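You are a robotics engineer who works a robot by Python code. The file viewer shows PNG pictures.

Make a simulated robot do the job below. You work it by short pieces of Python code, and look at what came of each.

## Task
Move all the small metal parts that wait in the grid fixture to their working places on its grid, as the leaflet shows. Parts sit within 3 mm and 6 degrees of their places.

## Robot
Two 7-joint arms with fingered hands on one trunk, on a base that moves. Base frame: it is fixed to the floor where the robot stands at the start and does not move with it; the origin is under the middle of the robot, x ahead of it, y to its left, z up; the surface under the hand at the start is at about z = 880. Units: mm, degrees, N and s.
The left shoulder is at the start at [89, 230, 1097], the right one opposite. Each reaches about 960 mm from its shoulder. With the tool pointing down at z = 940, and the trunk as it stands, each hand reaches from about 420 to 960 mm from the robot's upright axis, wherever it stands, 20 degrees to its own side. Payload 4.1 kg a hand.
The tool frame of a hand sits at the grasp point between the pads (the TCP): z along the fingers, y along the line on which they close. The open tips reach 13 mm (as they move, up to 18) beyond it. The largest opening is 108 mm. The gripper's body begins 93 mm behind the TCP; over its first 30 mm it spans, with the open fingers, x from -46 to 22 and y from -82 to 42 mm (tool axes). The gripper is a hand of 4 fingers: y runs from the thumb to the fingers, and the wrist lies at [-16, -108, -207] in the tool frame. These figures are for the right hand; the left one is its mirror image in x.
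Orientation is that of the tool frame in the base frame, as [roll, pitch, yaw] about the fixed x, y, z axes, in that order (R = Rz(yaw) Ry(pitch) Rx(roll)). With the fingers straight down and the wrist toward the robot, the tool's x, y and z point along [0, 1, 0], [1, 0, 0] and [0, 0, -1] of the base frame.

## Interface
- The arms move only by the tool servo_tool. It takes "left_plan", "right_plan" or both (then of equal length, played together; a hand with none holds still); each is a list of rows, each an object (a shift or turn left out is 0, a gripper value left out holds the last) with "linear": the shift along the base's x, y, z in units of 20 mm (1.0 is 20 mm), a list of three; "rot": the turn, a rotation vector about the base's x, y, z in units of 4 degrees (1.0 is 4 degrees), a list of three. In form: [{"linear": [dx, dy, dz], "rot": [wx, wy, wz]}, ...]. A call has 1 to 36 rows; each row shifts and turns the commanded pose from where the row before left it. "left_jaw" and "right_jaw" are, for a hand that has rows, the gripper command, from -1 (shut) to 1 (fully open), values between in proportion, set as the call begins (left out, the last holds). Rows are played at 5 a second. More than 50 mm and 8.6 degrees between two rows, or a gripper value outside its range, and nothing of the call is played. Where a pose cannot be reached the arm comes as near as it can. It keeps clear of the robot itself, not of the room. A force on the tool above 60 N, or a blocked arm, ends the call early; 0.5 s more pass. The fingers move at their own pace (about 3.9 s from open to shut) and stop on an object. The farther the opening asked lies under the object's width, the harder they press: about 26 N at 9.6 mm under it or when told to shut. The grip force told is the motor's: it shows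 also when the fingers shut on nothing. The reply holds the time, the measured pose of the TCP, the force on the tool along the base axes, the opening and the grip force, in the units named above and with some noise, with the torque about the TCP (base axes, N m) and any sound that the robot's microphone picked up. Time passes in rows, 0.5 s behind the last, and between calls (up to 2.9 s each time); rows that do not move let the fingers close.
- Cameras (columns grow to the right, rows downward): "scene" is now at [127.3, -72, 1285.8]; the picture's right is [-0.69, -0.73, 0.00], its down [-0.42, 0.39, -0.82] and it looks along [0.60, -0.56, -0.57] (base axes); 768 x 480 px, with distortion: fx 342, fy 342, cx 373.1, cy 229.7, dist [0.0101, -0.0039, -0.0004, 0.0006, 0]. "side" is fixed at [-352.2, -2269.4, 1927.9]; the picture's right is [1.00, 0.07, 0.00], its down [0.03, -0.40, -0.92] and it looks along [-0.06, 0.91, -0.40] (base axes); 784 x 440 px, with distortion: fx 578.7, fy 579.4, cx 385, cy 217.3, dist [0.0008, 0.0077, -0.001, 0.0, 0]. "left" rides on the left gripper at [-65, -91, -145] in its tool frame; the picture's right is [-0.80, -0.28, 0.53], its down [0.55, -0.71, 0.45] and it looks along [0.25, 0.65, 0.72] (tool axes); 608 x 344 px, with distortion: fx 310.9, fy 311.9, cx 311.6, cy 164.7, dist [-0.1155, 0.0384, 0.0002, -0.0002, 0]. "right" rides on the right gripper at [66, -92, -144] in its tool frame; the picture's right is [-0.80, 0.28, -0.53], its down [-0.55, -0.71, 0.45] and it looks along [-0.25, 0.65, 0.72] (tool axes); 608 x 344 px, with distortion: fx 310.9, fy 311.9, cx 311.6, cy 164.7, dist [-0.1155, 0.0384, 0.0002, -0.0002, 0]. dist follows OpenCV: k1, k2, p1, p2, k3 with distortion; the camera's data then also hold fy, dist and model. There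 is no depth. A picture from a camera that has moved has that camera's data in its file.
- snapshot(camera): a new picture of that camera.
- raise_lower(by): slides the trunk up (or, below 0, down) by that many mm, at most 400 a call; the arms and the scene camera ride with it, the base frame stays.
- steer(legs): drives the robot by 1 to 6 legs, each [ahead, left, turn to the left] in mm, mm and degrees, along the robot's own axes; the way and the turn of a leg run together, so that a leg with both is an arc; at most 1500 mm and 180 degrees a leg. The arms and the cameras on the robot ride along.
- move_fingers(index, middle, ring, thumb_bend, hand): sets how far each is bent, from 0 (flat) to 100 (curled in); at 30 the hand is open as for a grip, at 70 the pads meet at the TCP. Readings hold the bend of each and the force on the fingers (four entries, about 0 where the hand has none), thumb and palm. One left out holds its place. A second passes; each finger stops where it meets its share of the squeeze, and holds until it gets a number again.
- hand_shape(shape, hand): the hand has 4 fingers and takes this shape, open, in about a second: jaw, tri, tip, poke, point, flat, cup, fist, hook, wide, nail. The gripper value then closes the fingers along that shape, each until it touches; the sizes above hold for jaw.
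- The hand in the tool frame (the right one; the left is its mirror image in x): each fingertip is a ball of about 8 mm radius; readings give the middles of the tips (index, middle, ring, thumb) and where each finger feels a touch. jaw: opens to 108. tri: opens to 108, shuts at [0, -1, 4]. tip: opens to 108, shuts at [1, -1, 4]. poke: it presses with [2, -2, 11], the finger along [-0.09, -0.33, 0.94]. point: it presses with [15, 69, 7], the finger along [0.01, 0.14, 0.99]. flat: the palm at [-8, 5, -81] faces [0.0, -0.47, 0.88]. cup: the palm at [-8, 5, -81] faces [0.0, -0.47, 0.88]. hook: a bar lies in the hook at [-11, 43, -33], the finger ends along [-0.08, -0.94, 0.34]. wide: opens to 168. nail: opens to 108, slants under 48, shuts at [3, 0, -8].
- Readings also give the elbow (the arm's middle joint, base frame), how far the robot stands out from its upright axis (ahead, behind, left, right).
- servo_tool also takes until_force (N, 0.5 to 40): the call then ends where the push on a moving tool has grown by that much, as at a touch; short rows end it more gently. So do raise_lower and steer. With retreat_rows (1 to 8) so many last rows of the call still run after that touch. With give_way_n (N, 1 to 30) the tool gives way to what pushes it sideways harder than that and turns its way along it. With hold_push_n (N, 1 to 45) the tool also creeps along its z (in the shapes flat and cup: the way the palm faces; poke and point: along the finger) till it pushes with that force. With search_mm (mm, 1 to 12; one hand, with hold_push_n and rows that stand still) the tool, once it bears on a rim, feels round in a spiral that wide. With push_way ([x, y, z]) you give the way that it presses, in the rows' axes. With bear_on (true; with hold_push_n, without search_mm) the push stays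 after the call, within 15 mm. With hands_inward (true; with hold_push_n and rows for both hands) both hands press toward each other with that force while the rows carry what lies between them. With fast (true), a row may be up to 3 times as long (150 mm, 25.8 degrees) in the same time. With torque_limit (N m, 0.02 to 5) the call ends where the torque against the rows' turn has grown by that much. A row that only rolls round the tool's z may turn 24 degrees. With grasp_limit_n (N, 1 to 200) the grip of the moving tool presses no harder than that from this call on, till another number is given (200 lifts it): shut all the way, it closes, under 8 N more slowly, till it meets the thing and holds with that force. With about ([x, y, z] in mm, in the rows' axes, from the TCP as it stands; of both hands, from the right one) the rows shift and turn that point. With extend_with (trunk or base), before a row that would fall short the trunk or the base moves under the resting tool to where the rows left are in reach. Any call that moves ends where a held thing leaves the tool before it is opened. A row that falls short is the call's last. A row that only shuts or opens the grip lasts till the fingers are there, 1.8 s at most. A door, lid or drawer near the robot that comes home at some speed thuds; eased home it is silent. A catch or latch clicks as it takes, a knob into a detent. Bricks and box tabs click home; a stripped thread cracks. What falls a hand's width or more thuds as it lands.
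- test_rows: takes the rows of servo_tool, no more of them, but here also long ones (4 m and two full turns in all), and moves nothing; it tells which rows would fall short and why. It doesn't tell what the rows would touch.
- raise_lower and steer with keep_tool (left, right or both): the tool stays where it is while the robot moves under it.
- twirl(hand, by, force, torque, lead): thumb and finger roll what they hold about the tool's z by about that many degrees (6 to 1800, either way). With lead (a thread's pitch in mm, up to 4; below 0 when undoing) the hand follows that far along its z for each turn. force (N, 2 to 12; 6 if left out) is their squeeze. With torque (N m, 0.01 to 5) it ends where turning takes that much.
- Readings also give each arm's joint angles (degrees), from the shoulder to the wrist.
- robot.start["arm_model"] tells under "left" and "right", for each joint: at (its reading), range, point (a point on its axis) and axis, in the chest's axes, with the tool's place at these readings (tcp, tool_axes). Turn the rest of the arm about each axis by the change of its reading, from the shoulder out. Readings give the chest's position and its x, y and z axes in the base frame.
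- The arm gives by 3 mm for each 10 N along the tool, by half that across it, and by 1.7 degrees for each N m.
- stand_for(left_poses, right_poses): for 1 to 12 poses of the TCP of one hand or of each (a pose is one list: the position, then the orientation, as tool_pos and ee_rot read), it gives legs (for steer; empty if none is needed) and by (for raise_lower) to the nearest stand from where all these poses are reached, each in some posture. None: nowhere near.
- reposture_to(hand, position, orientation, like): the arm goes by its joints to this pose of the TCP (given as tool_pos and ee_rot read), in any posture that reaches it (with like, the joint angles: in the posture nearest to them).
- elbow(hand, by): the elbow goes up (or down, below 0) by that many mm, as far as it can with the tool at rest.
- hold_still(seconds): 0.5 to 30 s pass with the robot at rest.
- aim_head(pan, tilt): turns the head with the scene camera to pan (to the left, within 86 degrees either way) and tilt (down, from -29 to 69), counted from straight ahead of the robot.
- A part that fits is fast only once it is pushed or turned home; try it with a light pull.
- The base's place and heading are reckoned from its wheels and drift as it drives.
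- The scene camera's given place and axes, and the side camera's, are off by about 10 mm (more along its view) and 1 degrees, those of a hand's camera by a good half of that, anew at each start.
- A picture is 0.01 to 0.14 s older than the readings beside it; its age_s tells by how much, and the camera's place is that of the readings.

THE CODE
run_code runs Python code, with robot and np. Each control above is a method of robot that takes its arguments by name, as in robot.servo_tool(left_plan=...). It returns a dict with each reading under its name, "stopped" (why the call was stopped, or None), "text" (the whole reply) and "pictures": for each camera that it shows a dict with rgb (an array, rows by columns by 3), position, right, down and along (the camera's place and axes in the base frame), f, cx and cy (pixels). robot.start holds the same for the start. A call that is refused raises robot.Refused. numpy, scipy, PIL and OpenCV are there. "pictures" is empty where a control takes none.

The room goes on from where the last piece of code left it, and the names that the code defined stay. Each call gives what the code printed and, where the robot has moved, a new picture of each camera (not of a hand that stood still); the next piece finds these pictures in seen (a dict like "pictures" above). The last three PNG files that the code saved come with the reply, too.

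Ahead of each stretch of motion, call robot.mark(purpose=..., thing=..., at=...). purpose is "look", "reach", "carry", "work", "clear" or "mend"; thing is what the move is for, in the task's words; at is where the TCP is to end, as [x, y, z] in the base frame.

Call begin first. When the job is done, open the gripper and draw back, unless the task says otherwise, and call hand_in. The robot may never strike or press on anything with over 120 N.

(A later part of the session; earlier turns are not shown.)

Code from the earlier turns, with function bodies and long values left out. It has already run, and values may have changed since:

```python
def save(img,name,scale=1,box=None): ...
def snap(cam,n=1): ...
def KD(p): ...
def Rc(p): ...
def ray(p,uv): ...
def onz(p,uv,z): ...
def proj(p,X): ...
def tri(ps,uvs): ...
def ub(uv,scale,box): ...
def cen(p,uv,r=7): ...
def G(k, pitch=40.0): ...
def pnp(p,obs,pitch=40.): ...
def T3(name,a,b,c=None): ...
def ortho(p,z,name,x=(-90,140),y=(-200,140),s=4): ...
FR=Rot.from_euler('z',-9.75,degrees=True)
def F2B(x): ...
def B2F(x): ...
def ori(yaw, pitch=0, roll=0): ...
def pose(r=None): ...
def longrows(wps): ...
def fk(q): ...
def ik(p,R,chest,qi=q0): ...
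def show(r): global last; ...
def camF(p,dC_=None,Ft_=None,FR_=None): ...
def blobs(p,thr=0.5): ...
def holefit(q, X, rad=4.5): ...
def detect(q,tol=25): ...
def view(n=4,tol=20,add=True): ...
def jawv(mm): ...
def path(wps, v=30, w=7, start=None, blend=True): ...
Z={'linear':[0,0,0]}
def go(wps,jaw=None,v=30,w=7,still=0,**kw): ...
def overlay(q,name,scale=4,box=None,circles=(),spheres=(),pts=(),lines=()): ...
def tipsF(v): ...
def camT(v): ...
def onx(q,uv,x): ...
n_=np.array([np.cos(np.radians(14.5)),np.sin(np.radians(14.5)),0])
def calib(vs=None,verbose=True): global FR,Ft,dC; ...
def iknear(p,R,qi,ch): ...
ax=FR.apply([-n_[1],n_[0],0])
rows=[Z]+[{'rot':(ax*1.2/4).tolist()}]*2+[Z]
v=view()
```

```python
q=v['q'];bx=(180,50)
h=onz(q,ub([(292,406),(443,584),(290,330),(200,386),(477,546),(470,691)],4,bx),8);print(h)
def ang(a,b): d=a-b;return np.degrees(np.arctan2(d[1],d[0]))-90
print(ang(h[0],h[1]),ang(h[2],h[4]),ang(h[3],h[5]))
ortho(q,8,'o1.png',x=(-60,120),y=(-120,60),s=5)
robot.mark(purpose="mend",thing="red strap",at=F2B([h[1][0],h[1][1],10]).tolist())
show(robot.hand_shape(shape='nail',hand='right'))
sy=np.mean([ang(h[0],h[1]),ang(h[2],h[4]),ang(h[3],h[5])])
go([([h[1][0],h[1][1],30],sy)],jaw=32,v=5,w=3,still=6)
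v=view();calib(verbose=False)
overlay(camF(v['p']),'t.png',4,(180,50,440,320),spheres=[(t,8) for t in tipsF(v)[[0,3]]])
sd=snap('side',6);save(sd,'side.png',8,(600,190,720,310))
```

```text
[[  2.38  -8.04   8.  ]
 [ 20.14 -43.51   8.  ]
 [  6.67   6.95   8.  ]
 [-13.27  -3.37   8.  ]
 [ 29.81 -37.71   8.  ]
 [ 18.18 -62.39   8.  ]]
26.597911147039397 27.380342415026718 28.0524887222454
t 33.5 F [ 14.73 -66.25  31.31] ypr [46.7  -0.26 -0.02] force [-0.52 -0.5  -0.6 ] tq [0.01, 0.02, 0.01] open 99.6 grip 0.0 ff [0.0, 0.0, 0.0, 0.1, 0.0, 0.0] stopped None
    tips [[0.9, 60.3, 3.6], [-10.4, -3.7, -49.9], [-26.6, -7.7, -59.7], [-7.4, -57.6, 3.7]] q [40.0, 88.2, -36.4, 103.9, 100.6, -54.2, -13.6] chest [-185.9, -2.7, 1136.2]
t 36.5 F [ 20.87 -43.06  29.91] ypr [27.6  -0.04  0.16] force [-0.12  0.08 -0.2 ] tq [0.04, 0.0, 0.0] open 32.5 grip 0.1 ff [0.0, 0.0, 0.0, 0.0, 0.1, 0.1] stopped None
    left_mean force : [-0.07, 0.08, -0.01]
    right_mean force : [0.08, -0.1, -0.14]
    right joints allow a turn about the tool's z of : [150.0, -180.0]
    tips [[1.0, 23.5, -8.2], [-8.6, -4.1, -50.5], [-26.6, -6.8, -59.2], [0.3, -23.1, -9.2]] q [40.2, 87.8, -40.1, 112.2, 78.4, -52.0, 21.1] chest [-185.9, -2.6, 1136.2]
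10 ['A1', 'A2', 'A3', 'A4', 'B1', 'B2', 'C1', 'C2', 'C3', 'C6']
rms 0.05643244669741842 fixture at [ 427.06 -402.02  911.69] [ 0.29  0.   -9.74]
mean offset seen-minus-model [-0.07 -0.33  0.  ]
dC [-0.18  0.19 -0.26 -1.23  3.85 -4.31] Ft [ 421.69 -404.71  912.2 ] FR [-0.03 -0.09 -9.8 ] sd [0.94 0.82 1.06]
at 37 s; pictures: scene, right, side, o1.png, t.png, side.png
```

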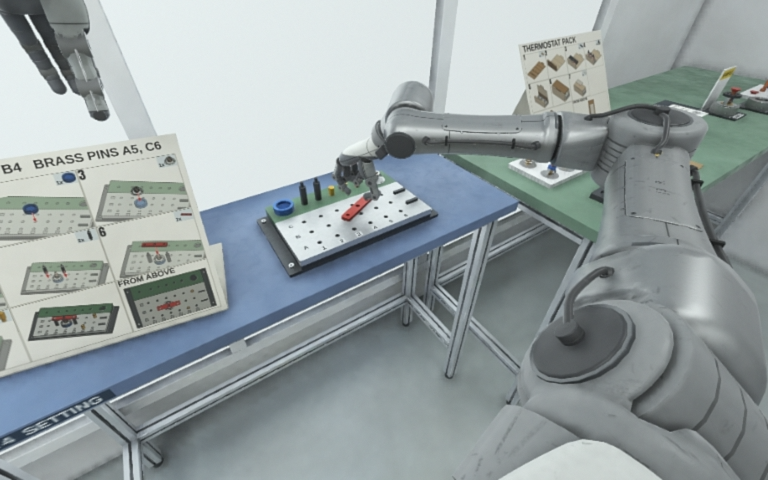

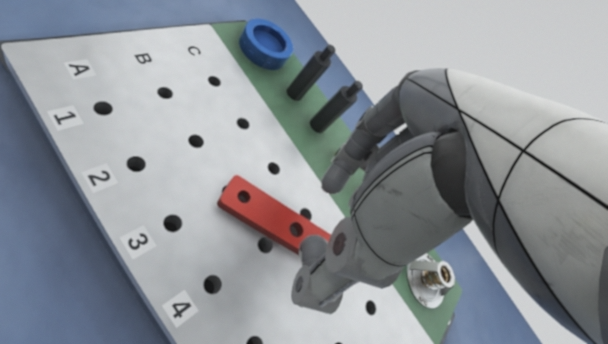

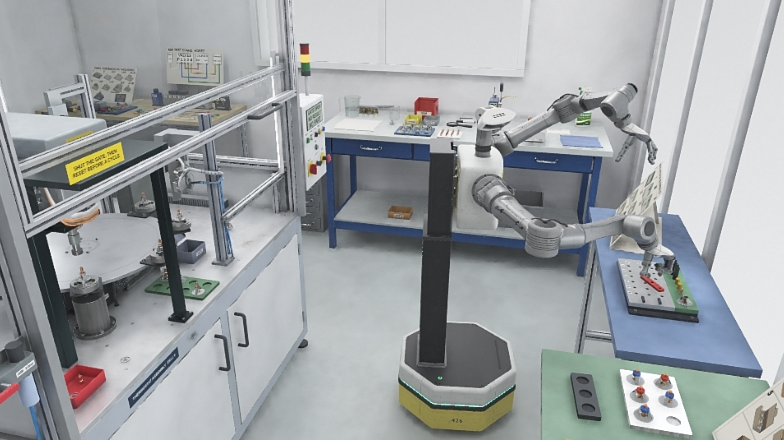

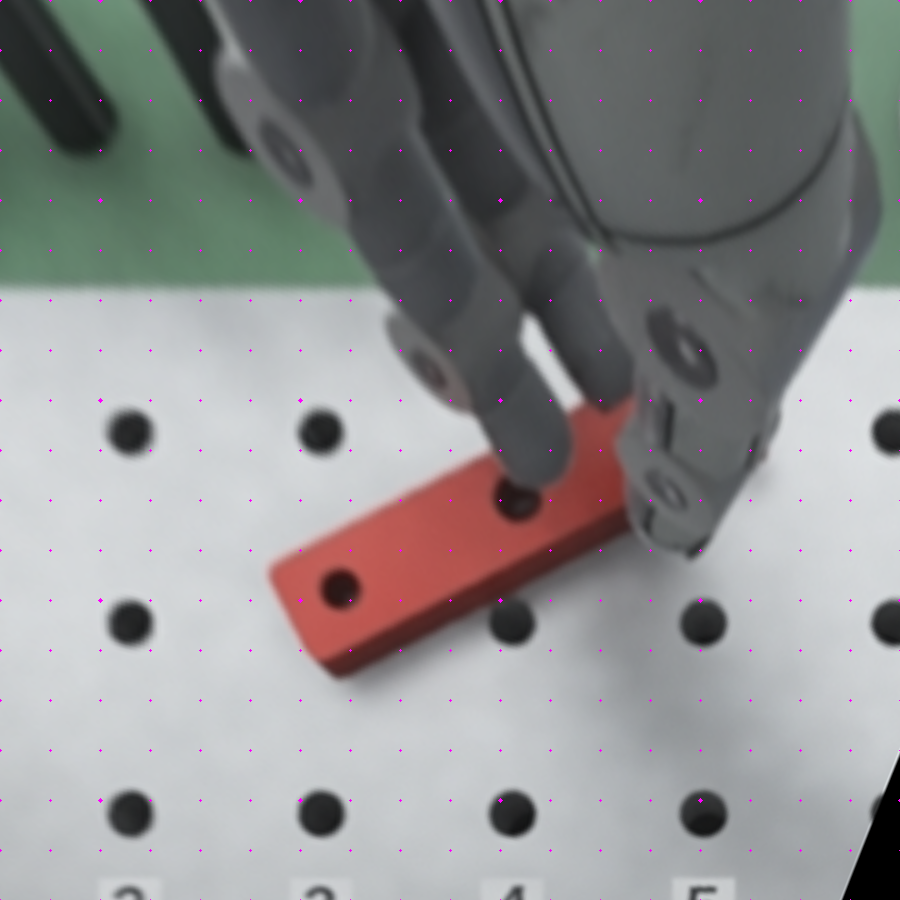

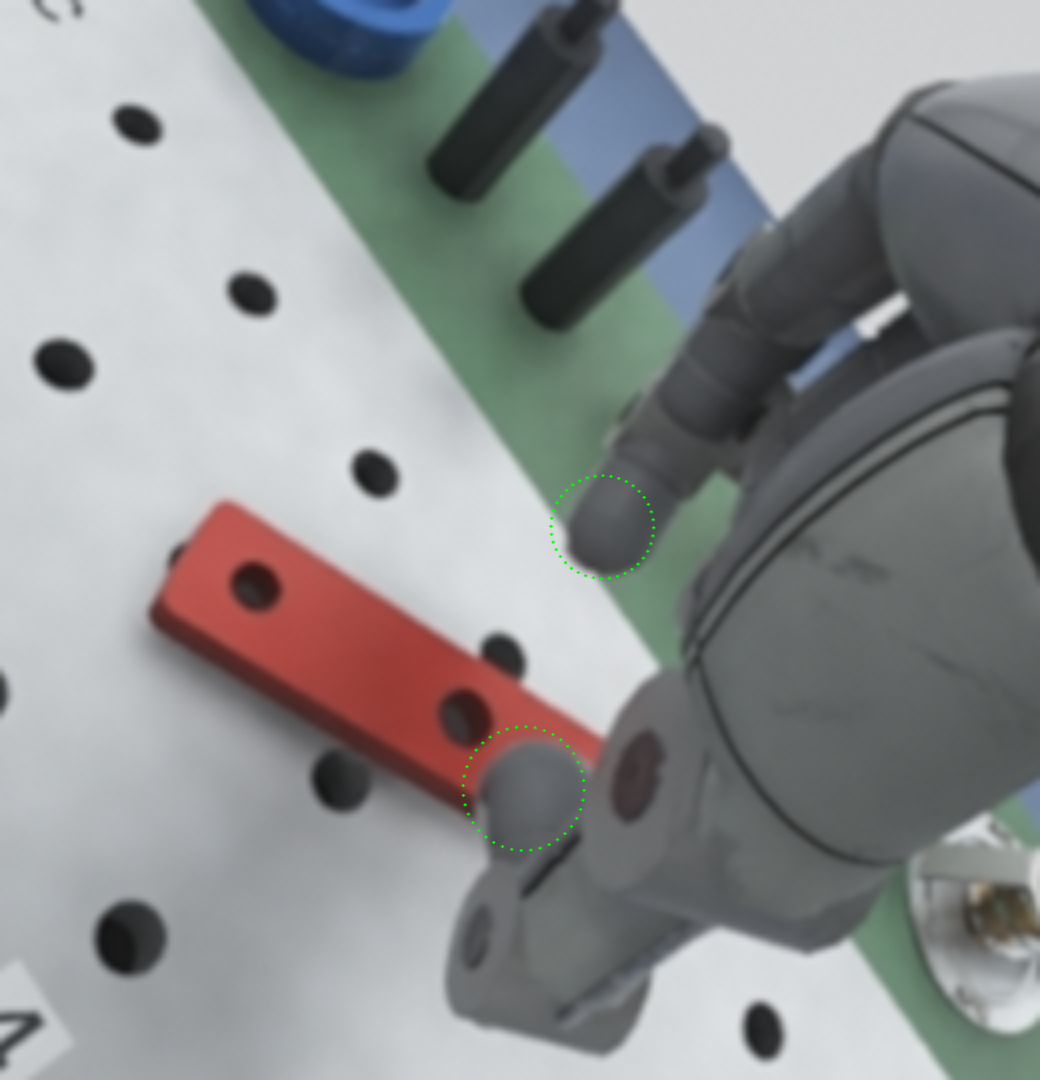

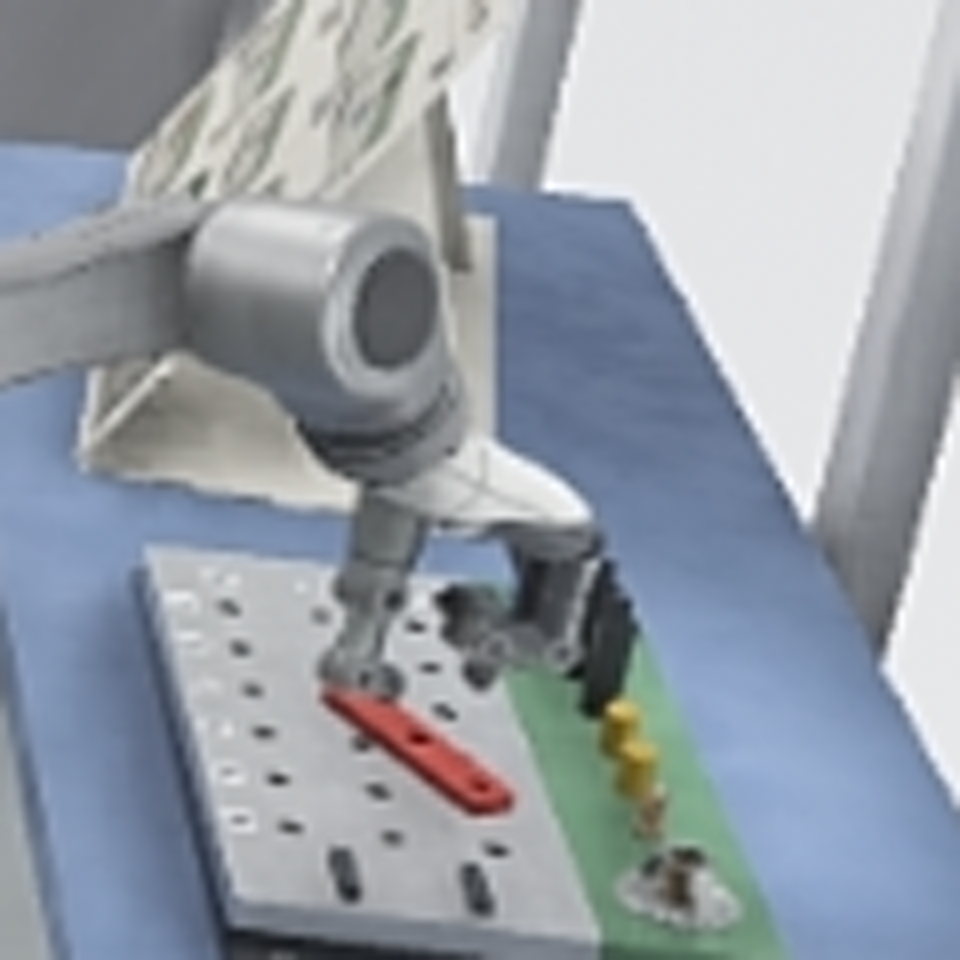

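```python
c=onz(v['q'],ub([(255,587),(465,717)],4,bx),8);print(c,ang(c[0],c[1]))
sc=np.array([20.4,-43.4,0])
go([(sc+[0,0,5],27.3)],v=10)
show(robot.servo_tool(right_plan=[Z]*4,hold_push_n=3))
show(robot.servo_tool(right_plan=[Z]*7,right_jaw=-1,hold_push_n=3,grasp_limit_n=6))
v=view()
overlay(camF(v['p']),'t.png',4,(180,50,440,320),spheres=[(t,8) for t in tipsF(v)[[0,3]]])
```

```text
[[  2.07  -8.08   8.  ]
 [ 20.66 -43.45   8.  ]] 27.72655439020528
t 37.9 F [ 19.72 -44.18   5.95] ypr [27.1  -0.24 -0.13] force [-0.59 -0.1  -0.2 ] tq [0.0, -0.01, 0.01] open 32.5 grip 0.0 ff [0.1, 0.0, 0.0, 0.0, 0.0, 0.0] stopped None
    right joints allow a turn about the tool's z of : [150.0, -180.0]
    tips [[1.0, 23.5, -8.2], [-8.6, -4.1, -50.5], [-26.6, -6.8, -59.2], [0.3, -23.1, -9.2]] q [37.7, 86.7, -41.0, 112.5, 74.4, -49.7, 23.0] chest [-185.9, -2.5, 1136.2]
t 38.9 F [ 19.88 -45.17   0.64] ypr [27.1  -0.24 -0.13] force [-0.54 -0.4  -0.1 ] tq [0.03, 0.01, -0.01] open 32.5 grip 0.1 ff [0.0, 0.1, 0.0, 0.1, 0.0, 0.1] stopped None
    left_mean force : [0.1, 0.09, -0.31]
    right_mean force : [-0.01, 0.09, -0.24]
    right joints allow a turn about the tool's z of : [150.0, -180.0]
    tips [[1.0, 23.5, -8.2], [-8.6, -4.1, -50.5], [-26.6, -6.8, -59.2], [0.3, -23.1, -9.2]] q [37.3, 86.5, -41.2, 112.5, 73.9, -49.4, 23.1] chest [-185.9, -2.6, 1136.2]
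t 41.9 F [ 20.06 -44.43   0.74] ypr [27.1  -0.24 -0.13] force [0.79 0.13 2.9 ] tq [0.0, 0.02, 0.01] open 18.7 grip 6.0 ff [7.3, 0.1, 0.0, 0.0, 5.7, 0.0] stopped None
    left_mean force : [0.08, 0.12, -0.29]
    right_mean force : [-0.59, 0.42, 3.15]
    right_touch : [[3.0, 11.2, -5.3], None, None, [1.2, -9.8, -8.4]]
    right joints allow a turn about the tool's z of : [150.0, -180.0]
    tips [[2.4, 15.7, -8.4], [-8.5, -2.3, -63.6], [-27.3, -3.9, -71.2], [1.7, -16.4, -9.6]] q [37.3, 86.3, -41.2, 112.3, 73.8, -49.3, 23.1] chest [-186.3, -2.3, 1136.2]
10 ['A1', 'A2', 'A3', 'A4', 'B1', 'B2', 'C1', 'C2', 'C3', 'C6']
rms 0.060667401452535547 fixture at [ 428.1  -400.59  910.88] [ 0.46  0.16 -9.78]
mean offset seen-minus-model [0.12 1.36 0.  ]
at 42 s; pictures: scene, right, side, t.png
```

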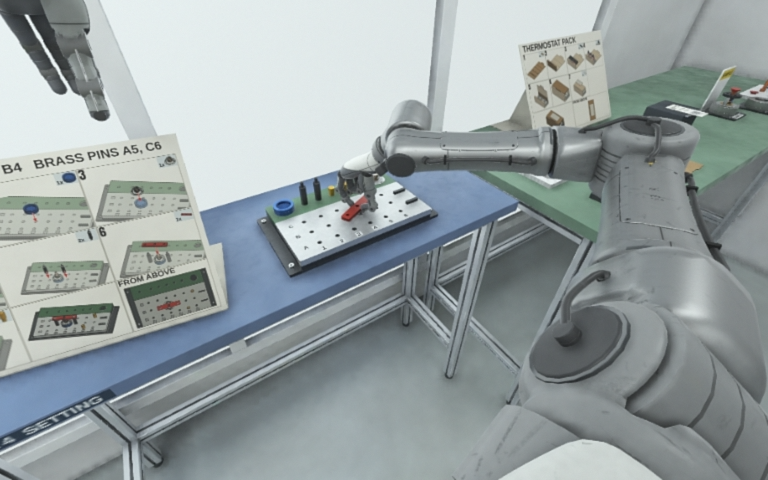

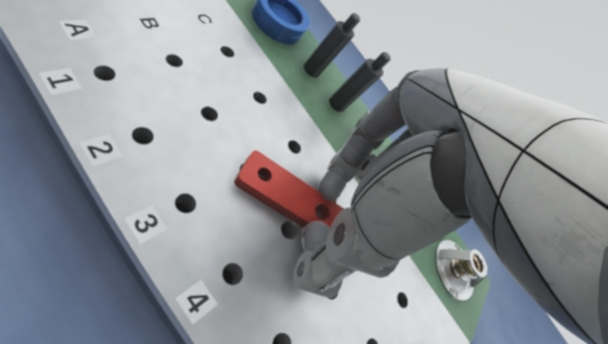

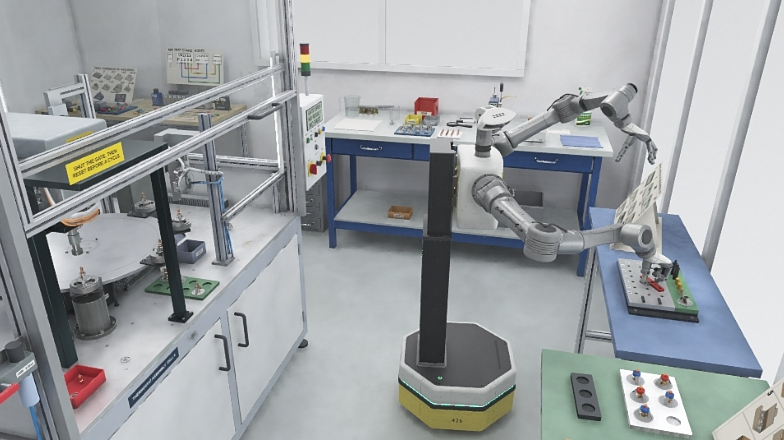

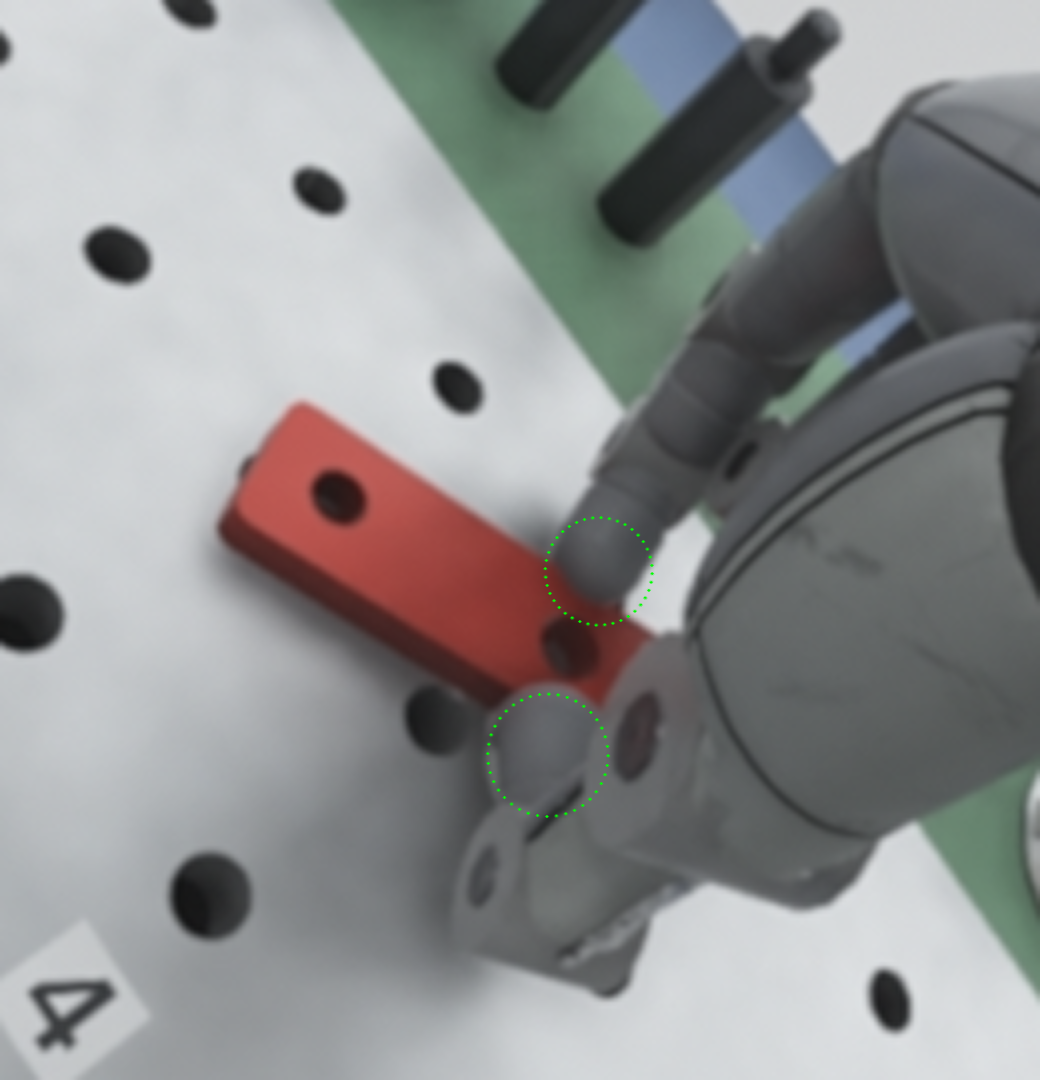

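```python
show(robot.servo_tool(right_plan=[Z]*3,right_jaw=jawv(29)))
show(robot.servo_tool(right_plan=[Z]*6,hold_push_n=3.5))
```

```text
t 43.8 F [ 19.48 -44.63  -1.15] ypr [27.1  -0.24 -0.13] force [-0.01 -0.51  0.4 ] tq [0.02, -0.03, 0.01] open 25.4 grip 0.1 ff [1.7, 0.1, 0.0, 0.0, 0.6, 0.0] stopped None
    left_mean force : [-0.01, 0.03, -0.01]
    right_mean force : [-0.05, -0.27, 2.58]
    right_touch : [[3.6, 14.6, -3.3], None, None, [1.4, -9.2, -9.3]]
    right joints allow a turn about the tool's z of : [150.0, -180.0]
    tips [[1.8, 18.2, -8.3], [-9.3, -3.5, -56.1], [-27.4, -7.3, -65.0], [0.4, -17.9, -10.2]] q [37.2, 86.3, -41.2, 112.4, 73.7, -49.2, 23.1] chest [-185.8, -2.5, 1136.2]
t 45.2 F [ 18.96 -43.91   1.35] ypr [27.2  -0.24 -0.23] force [-1.52  0.04  3.2 ] tq [0.04, -0.11, -0.03] open 30.1 grip 0.1 ff [3.4, 0.0, 0.1, 0.0, 0.1, 0.0] stopped None
    left_mean force : [-0.19, -0.12, 0.09]
    right_mean force : [-1.23, -0.17, 4.42]
    right_touch : [[4.9, 20.2, 1.7], None, None, None]
    right joints allow a turn about the tool's z of : [150.0, -180.0]
    tips [[0.6, 22.9, -7.2], [-8.9, -4.0, -50.6], [-27.7, -7.2, -59.9], [0.3, -22.6, -8.6]] q [37.2, 86.4, -41.1, 112.4, 73.8, -49.1, 23.0] chest [-185.4, -1.9, 1134.2]
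at 45 s; pictures: scene, right, side
```

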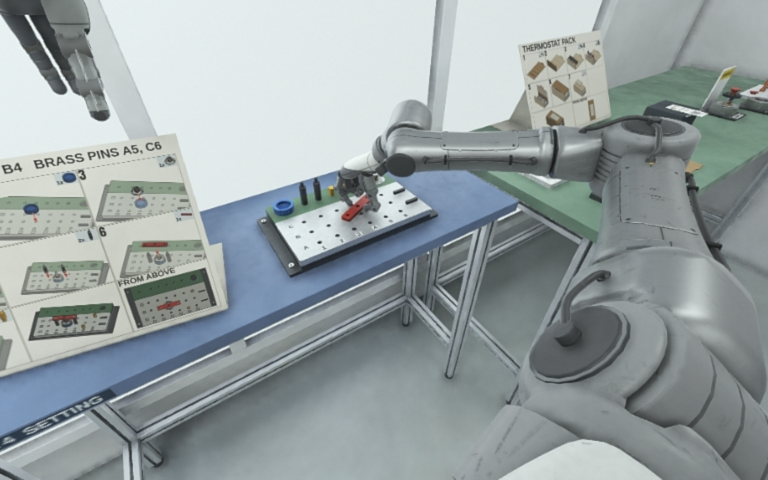

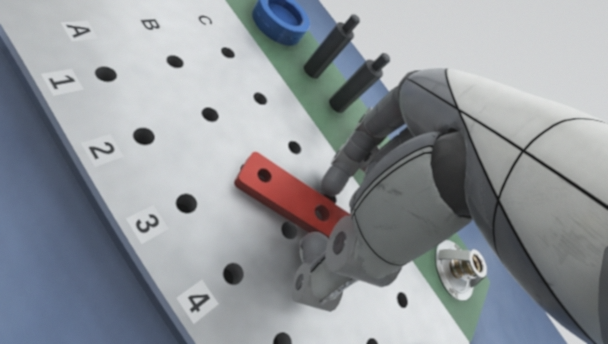

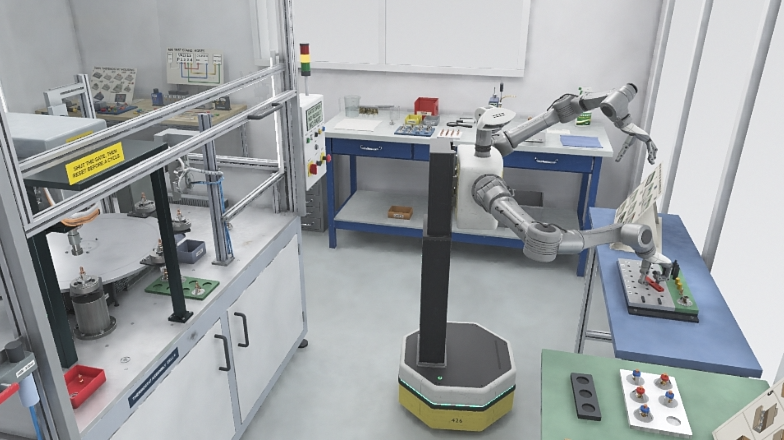

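```python
n_=np.array([np.cos(np.radians(27.3)),np.sin(np.radians(27.3)),0]);ax=FR.apply([-n_[1],n_[0],0])
show(robot.servo_tool(right_plan=[{'rot':(-ax*1.25/4).tolist()}]*2+[Z]*2,hold_push_n=4))
show(robot.servo_tool(right_plan=[Z]*5,right_jaw=-1,hold_push_n=4,grasp_limit_n=5))
v=view()
overlay(camF(v['p']),'t.png',4,(180,50,440,320),spheres=[(t,8) for t in tipsF(v)[[0,3]]]);print(tipsF(v))
```

```text
t 46.4 F [ 19.61 -43.59   0.95] ypr [27.1  -2.64 -0.03] force [-0.35 -0.88  3.6 ] tq [0.03, 0.0, 0.01] open 28.2 grip 0.0 ff [2.1, 0.0, 0.1, 0.1, 1.8, 0.1] stopped None
    left_mean force : [0.28, 0.04, -0.04]
    right_mean force : [-0.1, -0.93, 3.53]
    right_touch : [[5.0, 21.2, 1.8], None, None, [5.1, -18.1, -0.5]]
    right joints allow a turn about the tool's z of : [140.0, -190.0]
    tips [[0.6, 22.9, -7.2], [-8.9, -4.0, -50.6], [-27.7, -7.2, -59.9], [0.3, -22.6, -8.6]] q [35.3, 87.2, -40.3, 113.1, 72.6, -45.9, 23.9] chest [-185.2, -2.0, 1134.2]
t 48.4 F [ 19.61 -43.59  -0.55] ypr [27.09 -2.44  0.07] force [-1.44 -2.18  4.6 ] tq [0.0, 0.06, 0.06] open 20.0 grip 5.1 ff [3.8, 0.1, 0.0, 0.0, 9.4, 0.0] stopped None
    left_mean force : [-0.1, 0.07, 0.09]
    right_mean force : [-1.66, -1.6, 3.71]
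    right_touch : [[1.8, 10.3, -7.5], None, None, [3.3, -13.4, -3.3]]
    right joints allow a turn about the tool's z of : [140.0, -190.0]
    tips [[2.2, 14.3, -7.6], [-9.1, -3.4, -60.7], [-26.7, -6.8, -69.5], [0.9, -18.8, -9.3]] q [35.3, 87.2, -40.4, 113.0, 72.8, -46.0, 23.6] chest [-185.6, -2.1, 1134.3]
10 ['A1', 'A2', 'A3', 'A4', 'B1', 'B2', 'C1', 'C2', 'C3', 'C6']
rms 0.058078653397261724 fixture at [ 428.18 -402.87  911.68] [ 0.29  0.07 -9.84]
mean offset seen-minus-model [ 0.94 -0.8   0.  ]
[[ 31.04 -35.28   7.65]
 [ 18.47 -54.48  59.94]
 [ 23.13 -71.87  68.56]
 [  2.13 -51.53   7.94]]
at 48 s; pictures: scene, right, side, t.png
```

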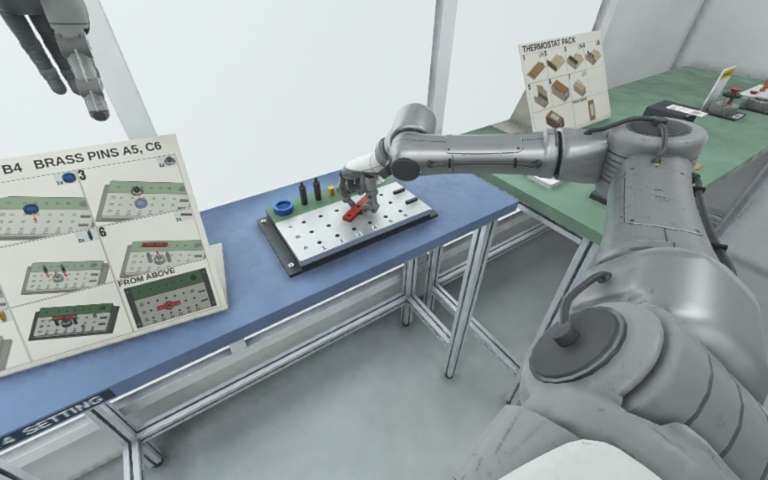

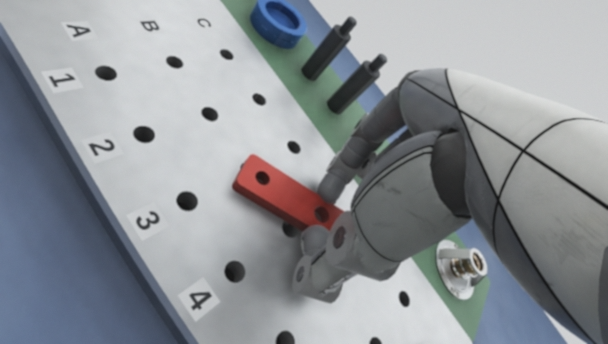

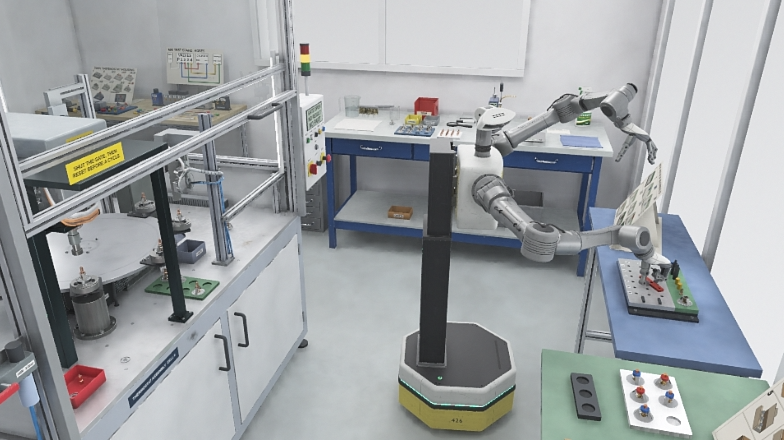

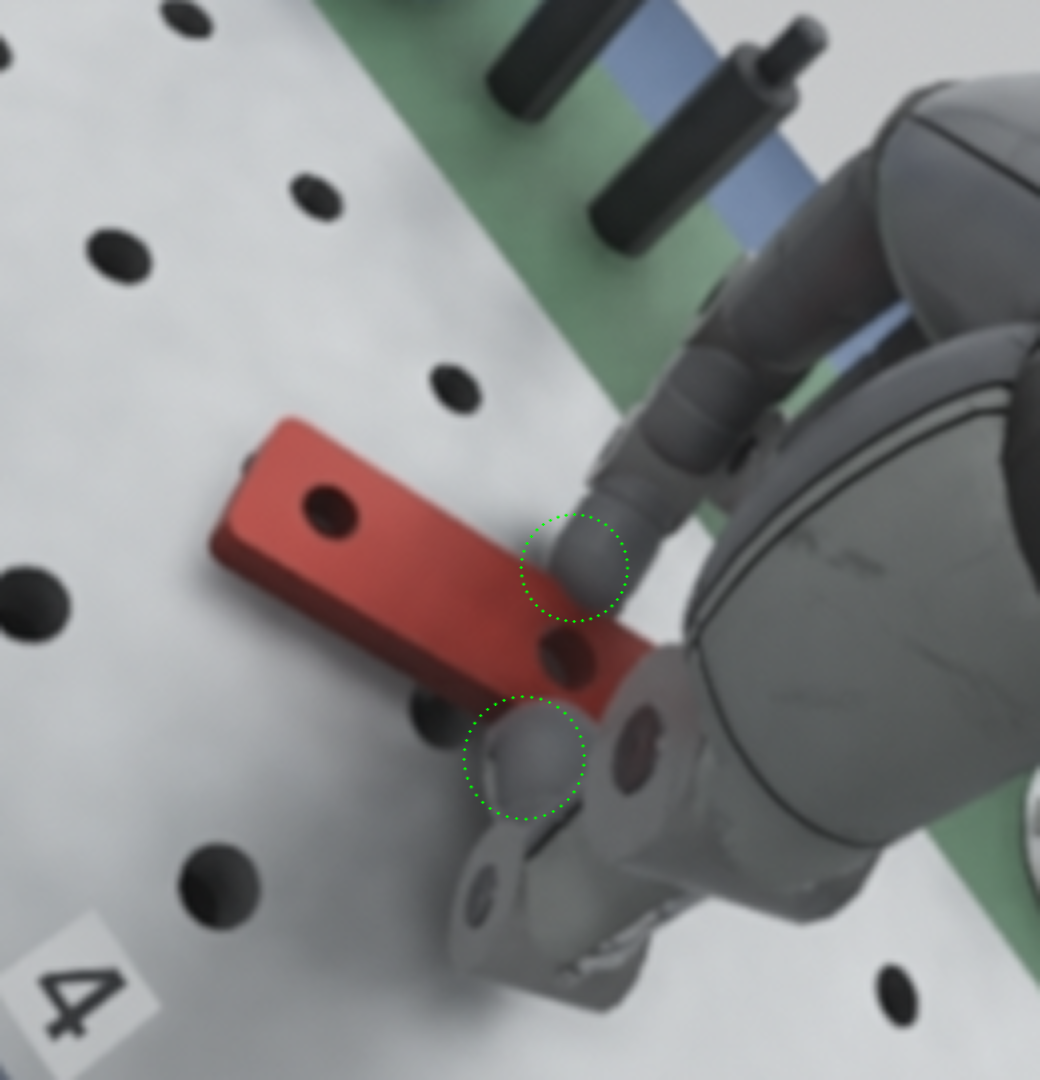

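```python
robot.mark(purpose="carry",thing="red strap, off the nest's place onto its rest ribs",at=F2B([0,-161,8]).tolist())
go([([19.8,-43.6,12],(27.2,-2.4)),([17,-62,19],(36,-2.4))],v=8,w=5,still=1)
v=view()
overlay(camF(v['p']),'t.png',4,(180,50,440,320),spheres=[(t,8) for t in tipsF(v)[[0,3]]]);print(tipsF(v))
```

```text
t 50.0 F [ 17.81 -63.6   17.04] ypr [36.31 -2.75 -0.22] force [-0.08 -0.12 -0.7 ] tq [-0.01, 0.0, -0.02] open 18.7 grip 2.7 ff [2.3, 0.1, 0.0, 0.0, 2.4, 0.1] stopped None
    right_touch : [[2.3, 10.2, -6.0], None, None, [0.9, -11.0, -8.2]]
    right joints allow a turn about the tool's z of : [160.0, -170.0]
    tips [[1.2, 16.2, -6.9], [-8.8, -2.7, -58.1], [-27.3, -5.9, -67.3], [1.4, -18.5, -9.7]] q [36.4, 89.7, -38.3, 109.3, 88.4, -45.7, 4.0] chest [-185.5, -2.3, 1135.3]
13 ['A1', 'A2', 'A3', 'A4', 'A5', 'B1', 'B2', 'B3', 'B6', 'C1', 'C2', 'C3', 'C6']
rms 0.054894201373822914 fixture at [ 427.69 -401.39  911.99] [ 0.38  0.13 -9.72]
mean offset seen-minus-model [ 1.   -0.14  0.  ]
[[ 29.86 -53.23  24.7 ]
 [ 18.47 -73.76  74.98]
 [ 26.47 -90.79  84.08]
 [  1.7  -73.66  25.84]]
at 50 s; pictures: scene, right, side, t.png
```

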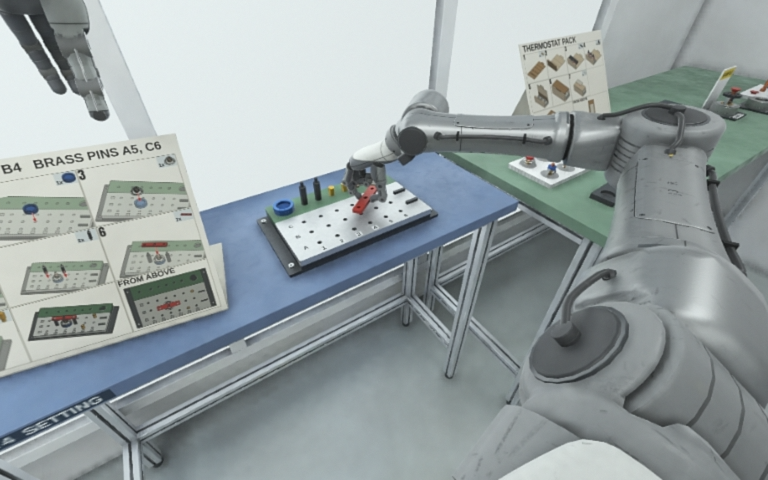

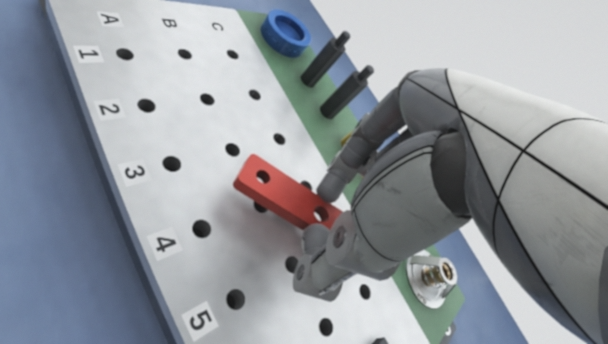

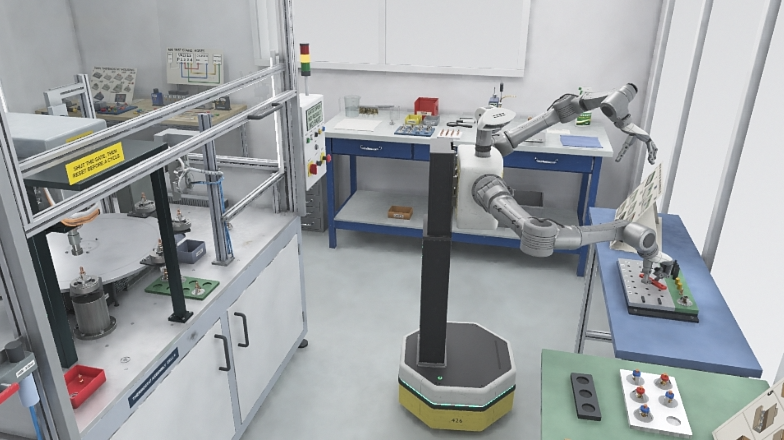

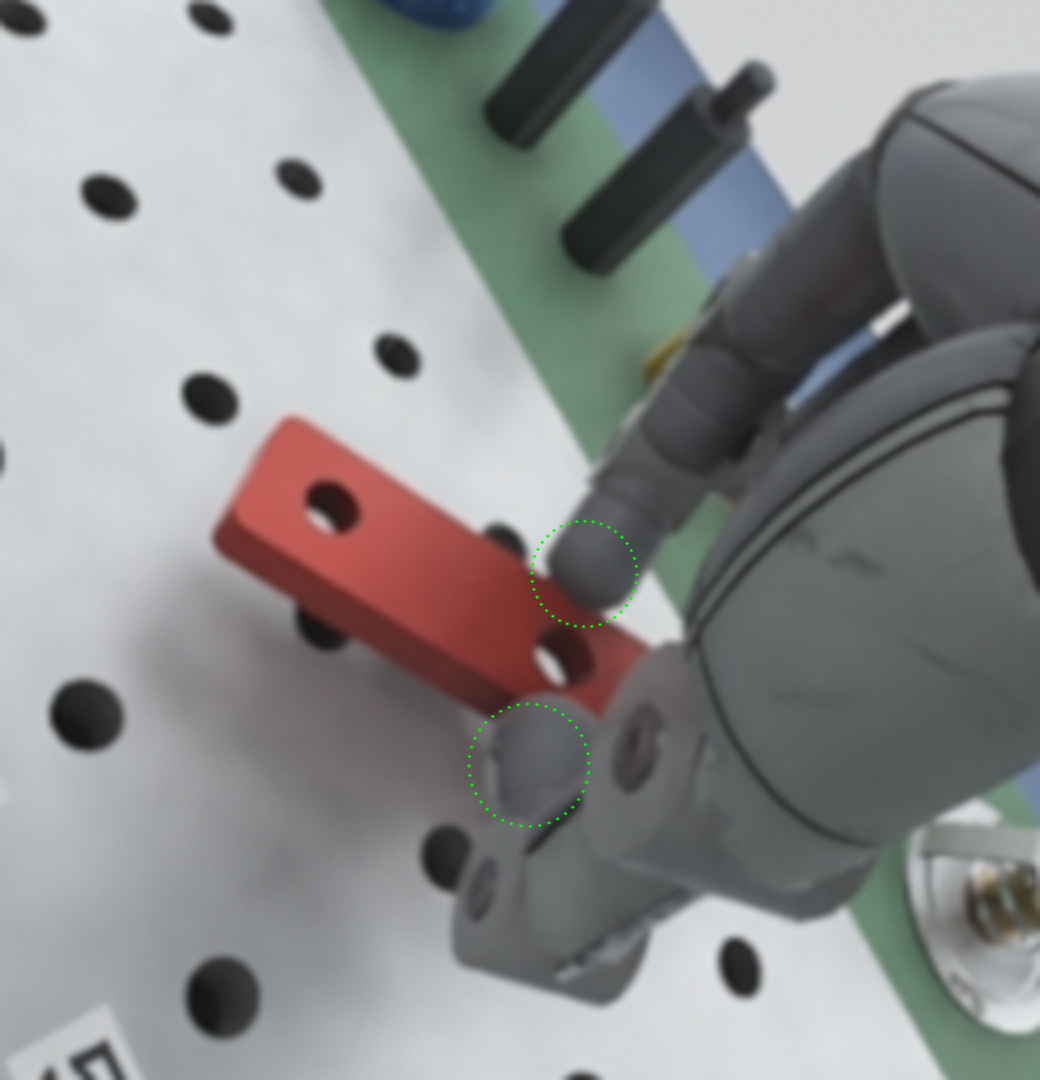

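```python
go([([3,-140,19],(80,-2.4)),([0,-160.5,14],(86,-2.4))],v=16,w=6)
v=view();calib()
go([([0,-160.5,4],(86,-2.4))],v=1.5,until_force=2)
v=view()
overlay(camF(v['p']),'t.png',4,(180,50,440,320),spheres=[(t,8) for t in tipsF(v)[[0,3]]]);print(tipsF(v))
```

```text
t 53.0 F [   0.83 -159.18   15.62] ypr [85.59 -2.32  0.19] force [ 0.81 -0.57 -0.6 ] tq [0.0, 0.02, 0.02] open 17.9 grip 3.5 ff [2.8, 0.0, 0.1, 0.1, 2.9, 0.0] stopped None
    right_touch : [[2.0, 10.1, -6.0], None, None, [0.1, -12.4, -6.8]]
    right joints allow a turn about the tool's z of : [220.0, -100.0]
    tips [[1.2, 16.2, -6.9], [-8.8, -2.7, -58.1], [-26.6, -5.9, -65.9], [1.4, -18.5, -9.7]] q [42.9, 78.9, -28.8, 72.2, 120.1, -89.0, -73.2] chest [-185.3, -2.5, 1135.3]
13 ['A1', 'A2', 'A3', 'A4', 'A5', 'A6', 'B1', 'B2', 'B3', 'B4', 'B5', 'C1', 'C2']
rms 0.06142169360578664 fixture at [ 422.23 -396.66  911.41] [ 0.09  0.29 -9.71]
mean offset seen-minus-model [-0.4   1.11  0.  ]
dC [-0.19  0.23 -0.26 -1.94  3.51 -5.47] Ft [ 420.98 -403.93  912.69] FR [-0.04 -0.08 -9.81] sd [0.63 0.6  1.02]
   7 [-0.05  0.18 -0.57] [0.07 0.05 0.04]
   7 [-0.    0.09  0.78] [ 0.12  0.04 -0.07]
   8 [-0.68 -0.57 -0.7 ] [-0.04  0.12  0.12]
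   8 [ 0.13 -0.57 -0.52] [ 0.05 -0.08 -0.  ]
   13 [ 0.23  0.55 -0.74] [ 0.06 -0.13 -0.  ]
   10 [ 0.27  0.42 -0.31] [ 0.06  0.01 -0.06]
   10 [-0.37 -1.4   0.73] [-0.12 -0.15 -0.02]
   10 [-0.75  0.91  0.02] [ 0.05 -0.06  0.06]
   13 [-0.77  0.52 -0.03] [-0.06 -0.06 -0.05]
   13 [ 0.13 -0.48  0.3 ] [-0.01 -0.   -0.07]
t 55.1 F [  -0.08 -160.24    7.2 ] ypr [85.6  -2.33  0.18] force [-0.01 -1.12  1.1 ] tq [0.04, 0.02, -0.02] open 19.1 grip 2.7 ff [3.2, 0.1, 0.0, 0.0, 3.6, 0.0] stopped stopped in row 8 (right hand): the force on the tool changed by as much as was asked; the commanded pose now lies on the row's line, as far along as the tool got
    right_touch : [[2.3, 9.7, -7.2], None, None, [1.1, -12.3, -7.6]]
    right joints allow a turn about the tool's z of : [220.0, -100.0]
    stopped in row 8 (right hand) : the force on the tool changed by as much as was asked; the commanded pose now lies on the row's line, as far along as the tool got
    tips [[1.8, 15.9, -8.1], [-8.8, -2.7, -58.1], [-26.6, -5.9, -65.9], [1.2, -19.4, -8.5]] q [42.6, 79.3, -30.2, 72.4, 120.9, -87.8, -74.0] chest [-185.2, -3.7, 1135.8]
13 ['A1', 'A2', 'A3', 'A4', 'A5', 'A6', 'B1', 'B2', 'B3', 'B4', 'B5', 'C1', 'C2']
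rms 0.0648505425352071 fixture at [ 423.09 -397.04  911.53] [ 0.15  0.3  -9.78]
mean offset seen-minus-model [0.47 0.03 0.  ]
[[  -0.65 -144.59   15.94]
 [   8.5  -165.97   65.11]
 [  26.   -170.84   72.72]
 [  -2.76 -179.82   14.9 ]]
at 55 s; pictures: scene, right, side, t.png
```

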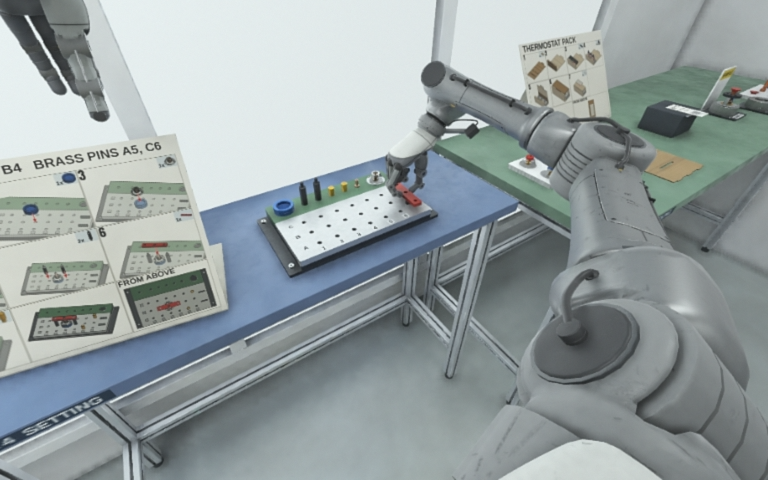

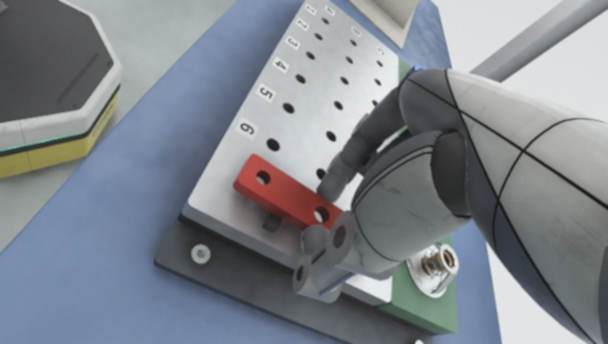

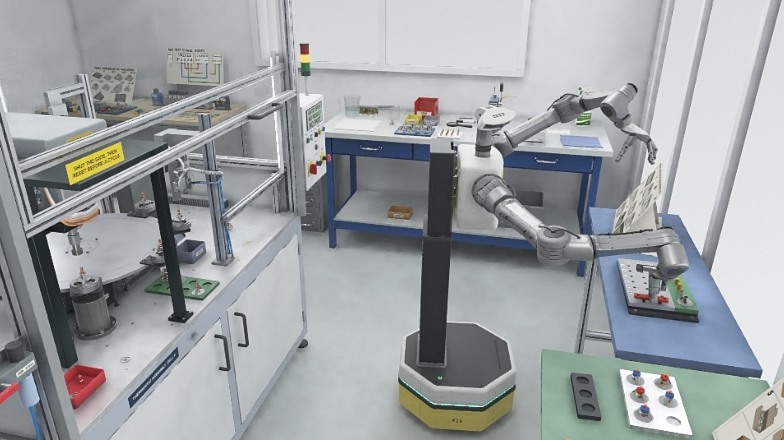

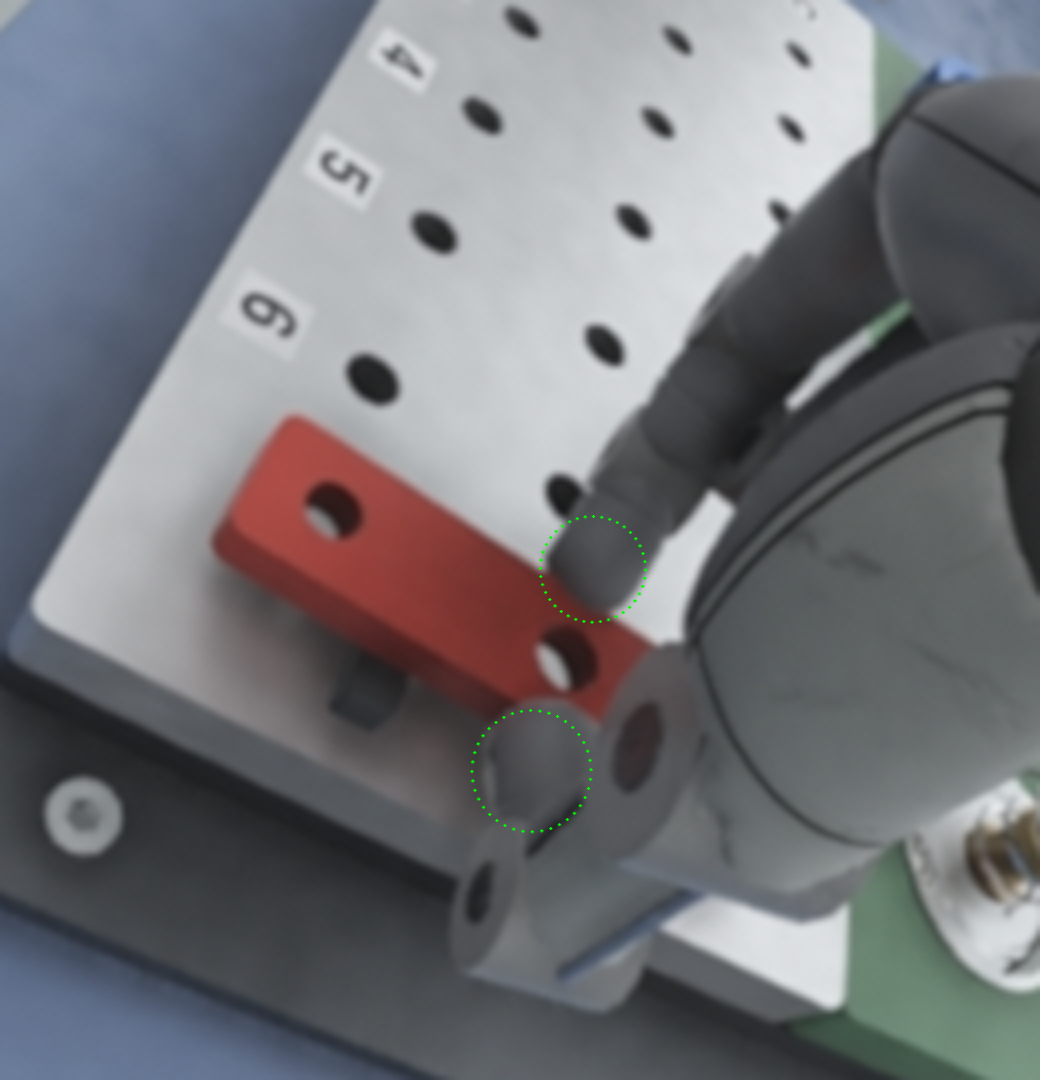

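```python
robot.mark(purpose="clear",thing="red strap",at=F2B([0,-155,50]).tolist())
show(robot.servo_tool(right_plan=[Z]*3,right_jaw=jawv(36)))
robot.mark(purpose="reach",thing="blue nest",at=F2B([105,100,14]).tolist())
go([([0,-160,35],(86,-2)),([25,-100,95],40)],jaw=70,v=25,w=7.5)
show(robot.hand_shape(shape='tri',hand='right'))
v=view(8);calib(verbose=False);vS=v
save(v['p'],'t.png',3)
```

```text
t 56.9 F [   0.4  -160.05    6.2 ] ypr [86.22 -2.13 -0.22] force [-0.1  -0.02 -0.1 ] tq [-0.02, -0.01, 0.01] open 35.5 grip 0.0 ff [0.0, 0.0, 0.0, 0.0, 0.0, 0.0] stopped None
    left_mean force : [0.11, 0.03, 0.0]
    right_mean force : [0.03, -0.09, 0.54]
    right joints allow a turn about the tool's z of : [220.0, -100.0]
    tips [[1.3, 25.1, -8.1], [-9.0, -4.1, -50.5], [-26.5, -7.2, -59.8], [-1.0, -25.8, -9.2]] q [42.6, 79.3, -30.2, 72.7, 120.7, -87.7, -74.3] chest [-185.1, -3.8, 1135.8]
t 59.1 F [ 22.82 -99.43  96.51] ypr [40.01 -0.36  0.08] force [-0.43  0.13 -0.3 ] tq [0.01, -0.03, -0.01] open 69.8 grip 0.0 ff [0.0, 0.0, 0.0, 0.0, 0.0, 0.0] stopped None
    right joints allow a turn about the tool's z of : [180.0, -150.0]
    tips [[-0.4, 41.5, 3.4], [-9.0, -4.1, -50.5], [-26.5, -7.2, -59.8], [-3.6, -43.9, 1.0]] q [44.9, 91.7, -35.3, 100.6, 102.7, -59.1, -9.3] chest [-185.3, -3.6, 1135.7]
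t 60.0 F [ 22.8  -99.33  97.01] ypr [40.01 -0.26  0.08] force [-0.18  0.48  0.  ] tq [0.03, -0.01, 0.05] open 102.5 grip 0.0 ff [0.1, 0.0, 0.0, 0.0, 0.0, 0.1] stopped None
    tips [[9.4, 56.8, 5.2], [-10.4, 55.3, 4.7], [-26.5, -7.2, -59.8], [-6.7, -60.5, 1.7]] q [45.0, 91.7, -35.3, 100.6, 102.8, -59.3, -9.3] chest [-185.3, -3.6, 1135.7]
18 ['A1', 'A2', 'A3', 'A4', 'A5', 'A6', 'B1', 'B2', 'B3', 'B4', 'B5', 'B6', 'C1', 'C2', 'C3', 'C4', 'C5', 'C6']
rms 0.05574542062958985 fixture at [ 427.8  -400.01  912.66] [ 0.36  0.13 -9.88]
mean offset seen-minus-model [ 1.43  0.39 -0.  ]
dC [-0.19  0.21 -0.27 -2.04  3.29 -5.46] Ft [ 421.07 -403.67  912.72] FR [-0.03 -0.06 -9.8 ] sd [0.5  0.48 1.01]
at 60 s; pictures: scene, right, side, t.png
```

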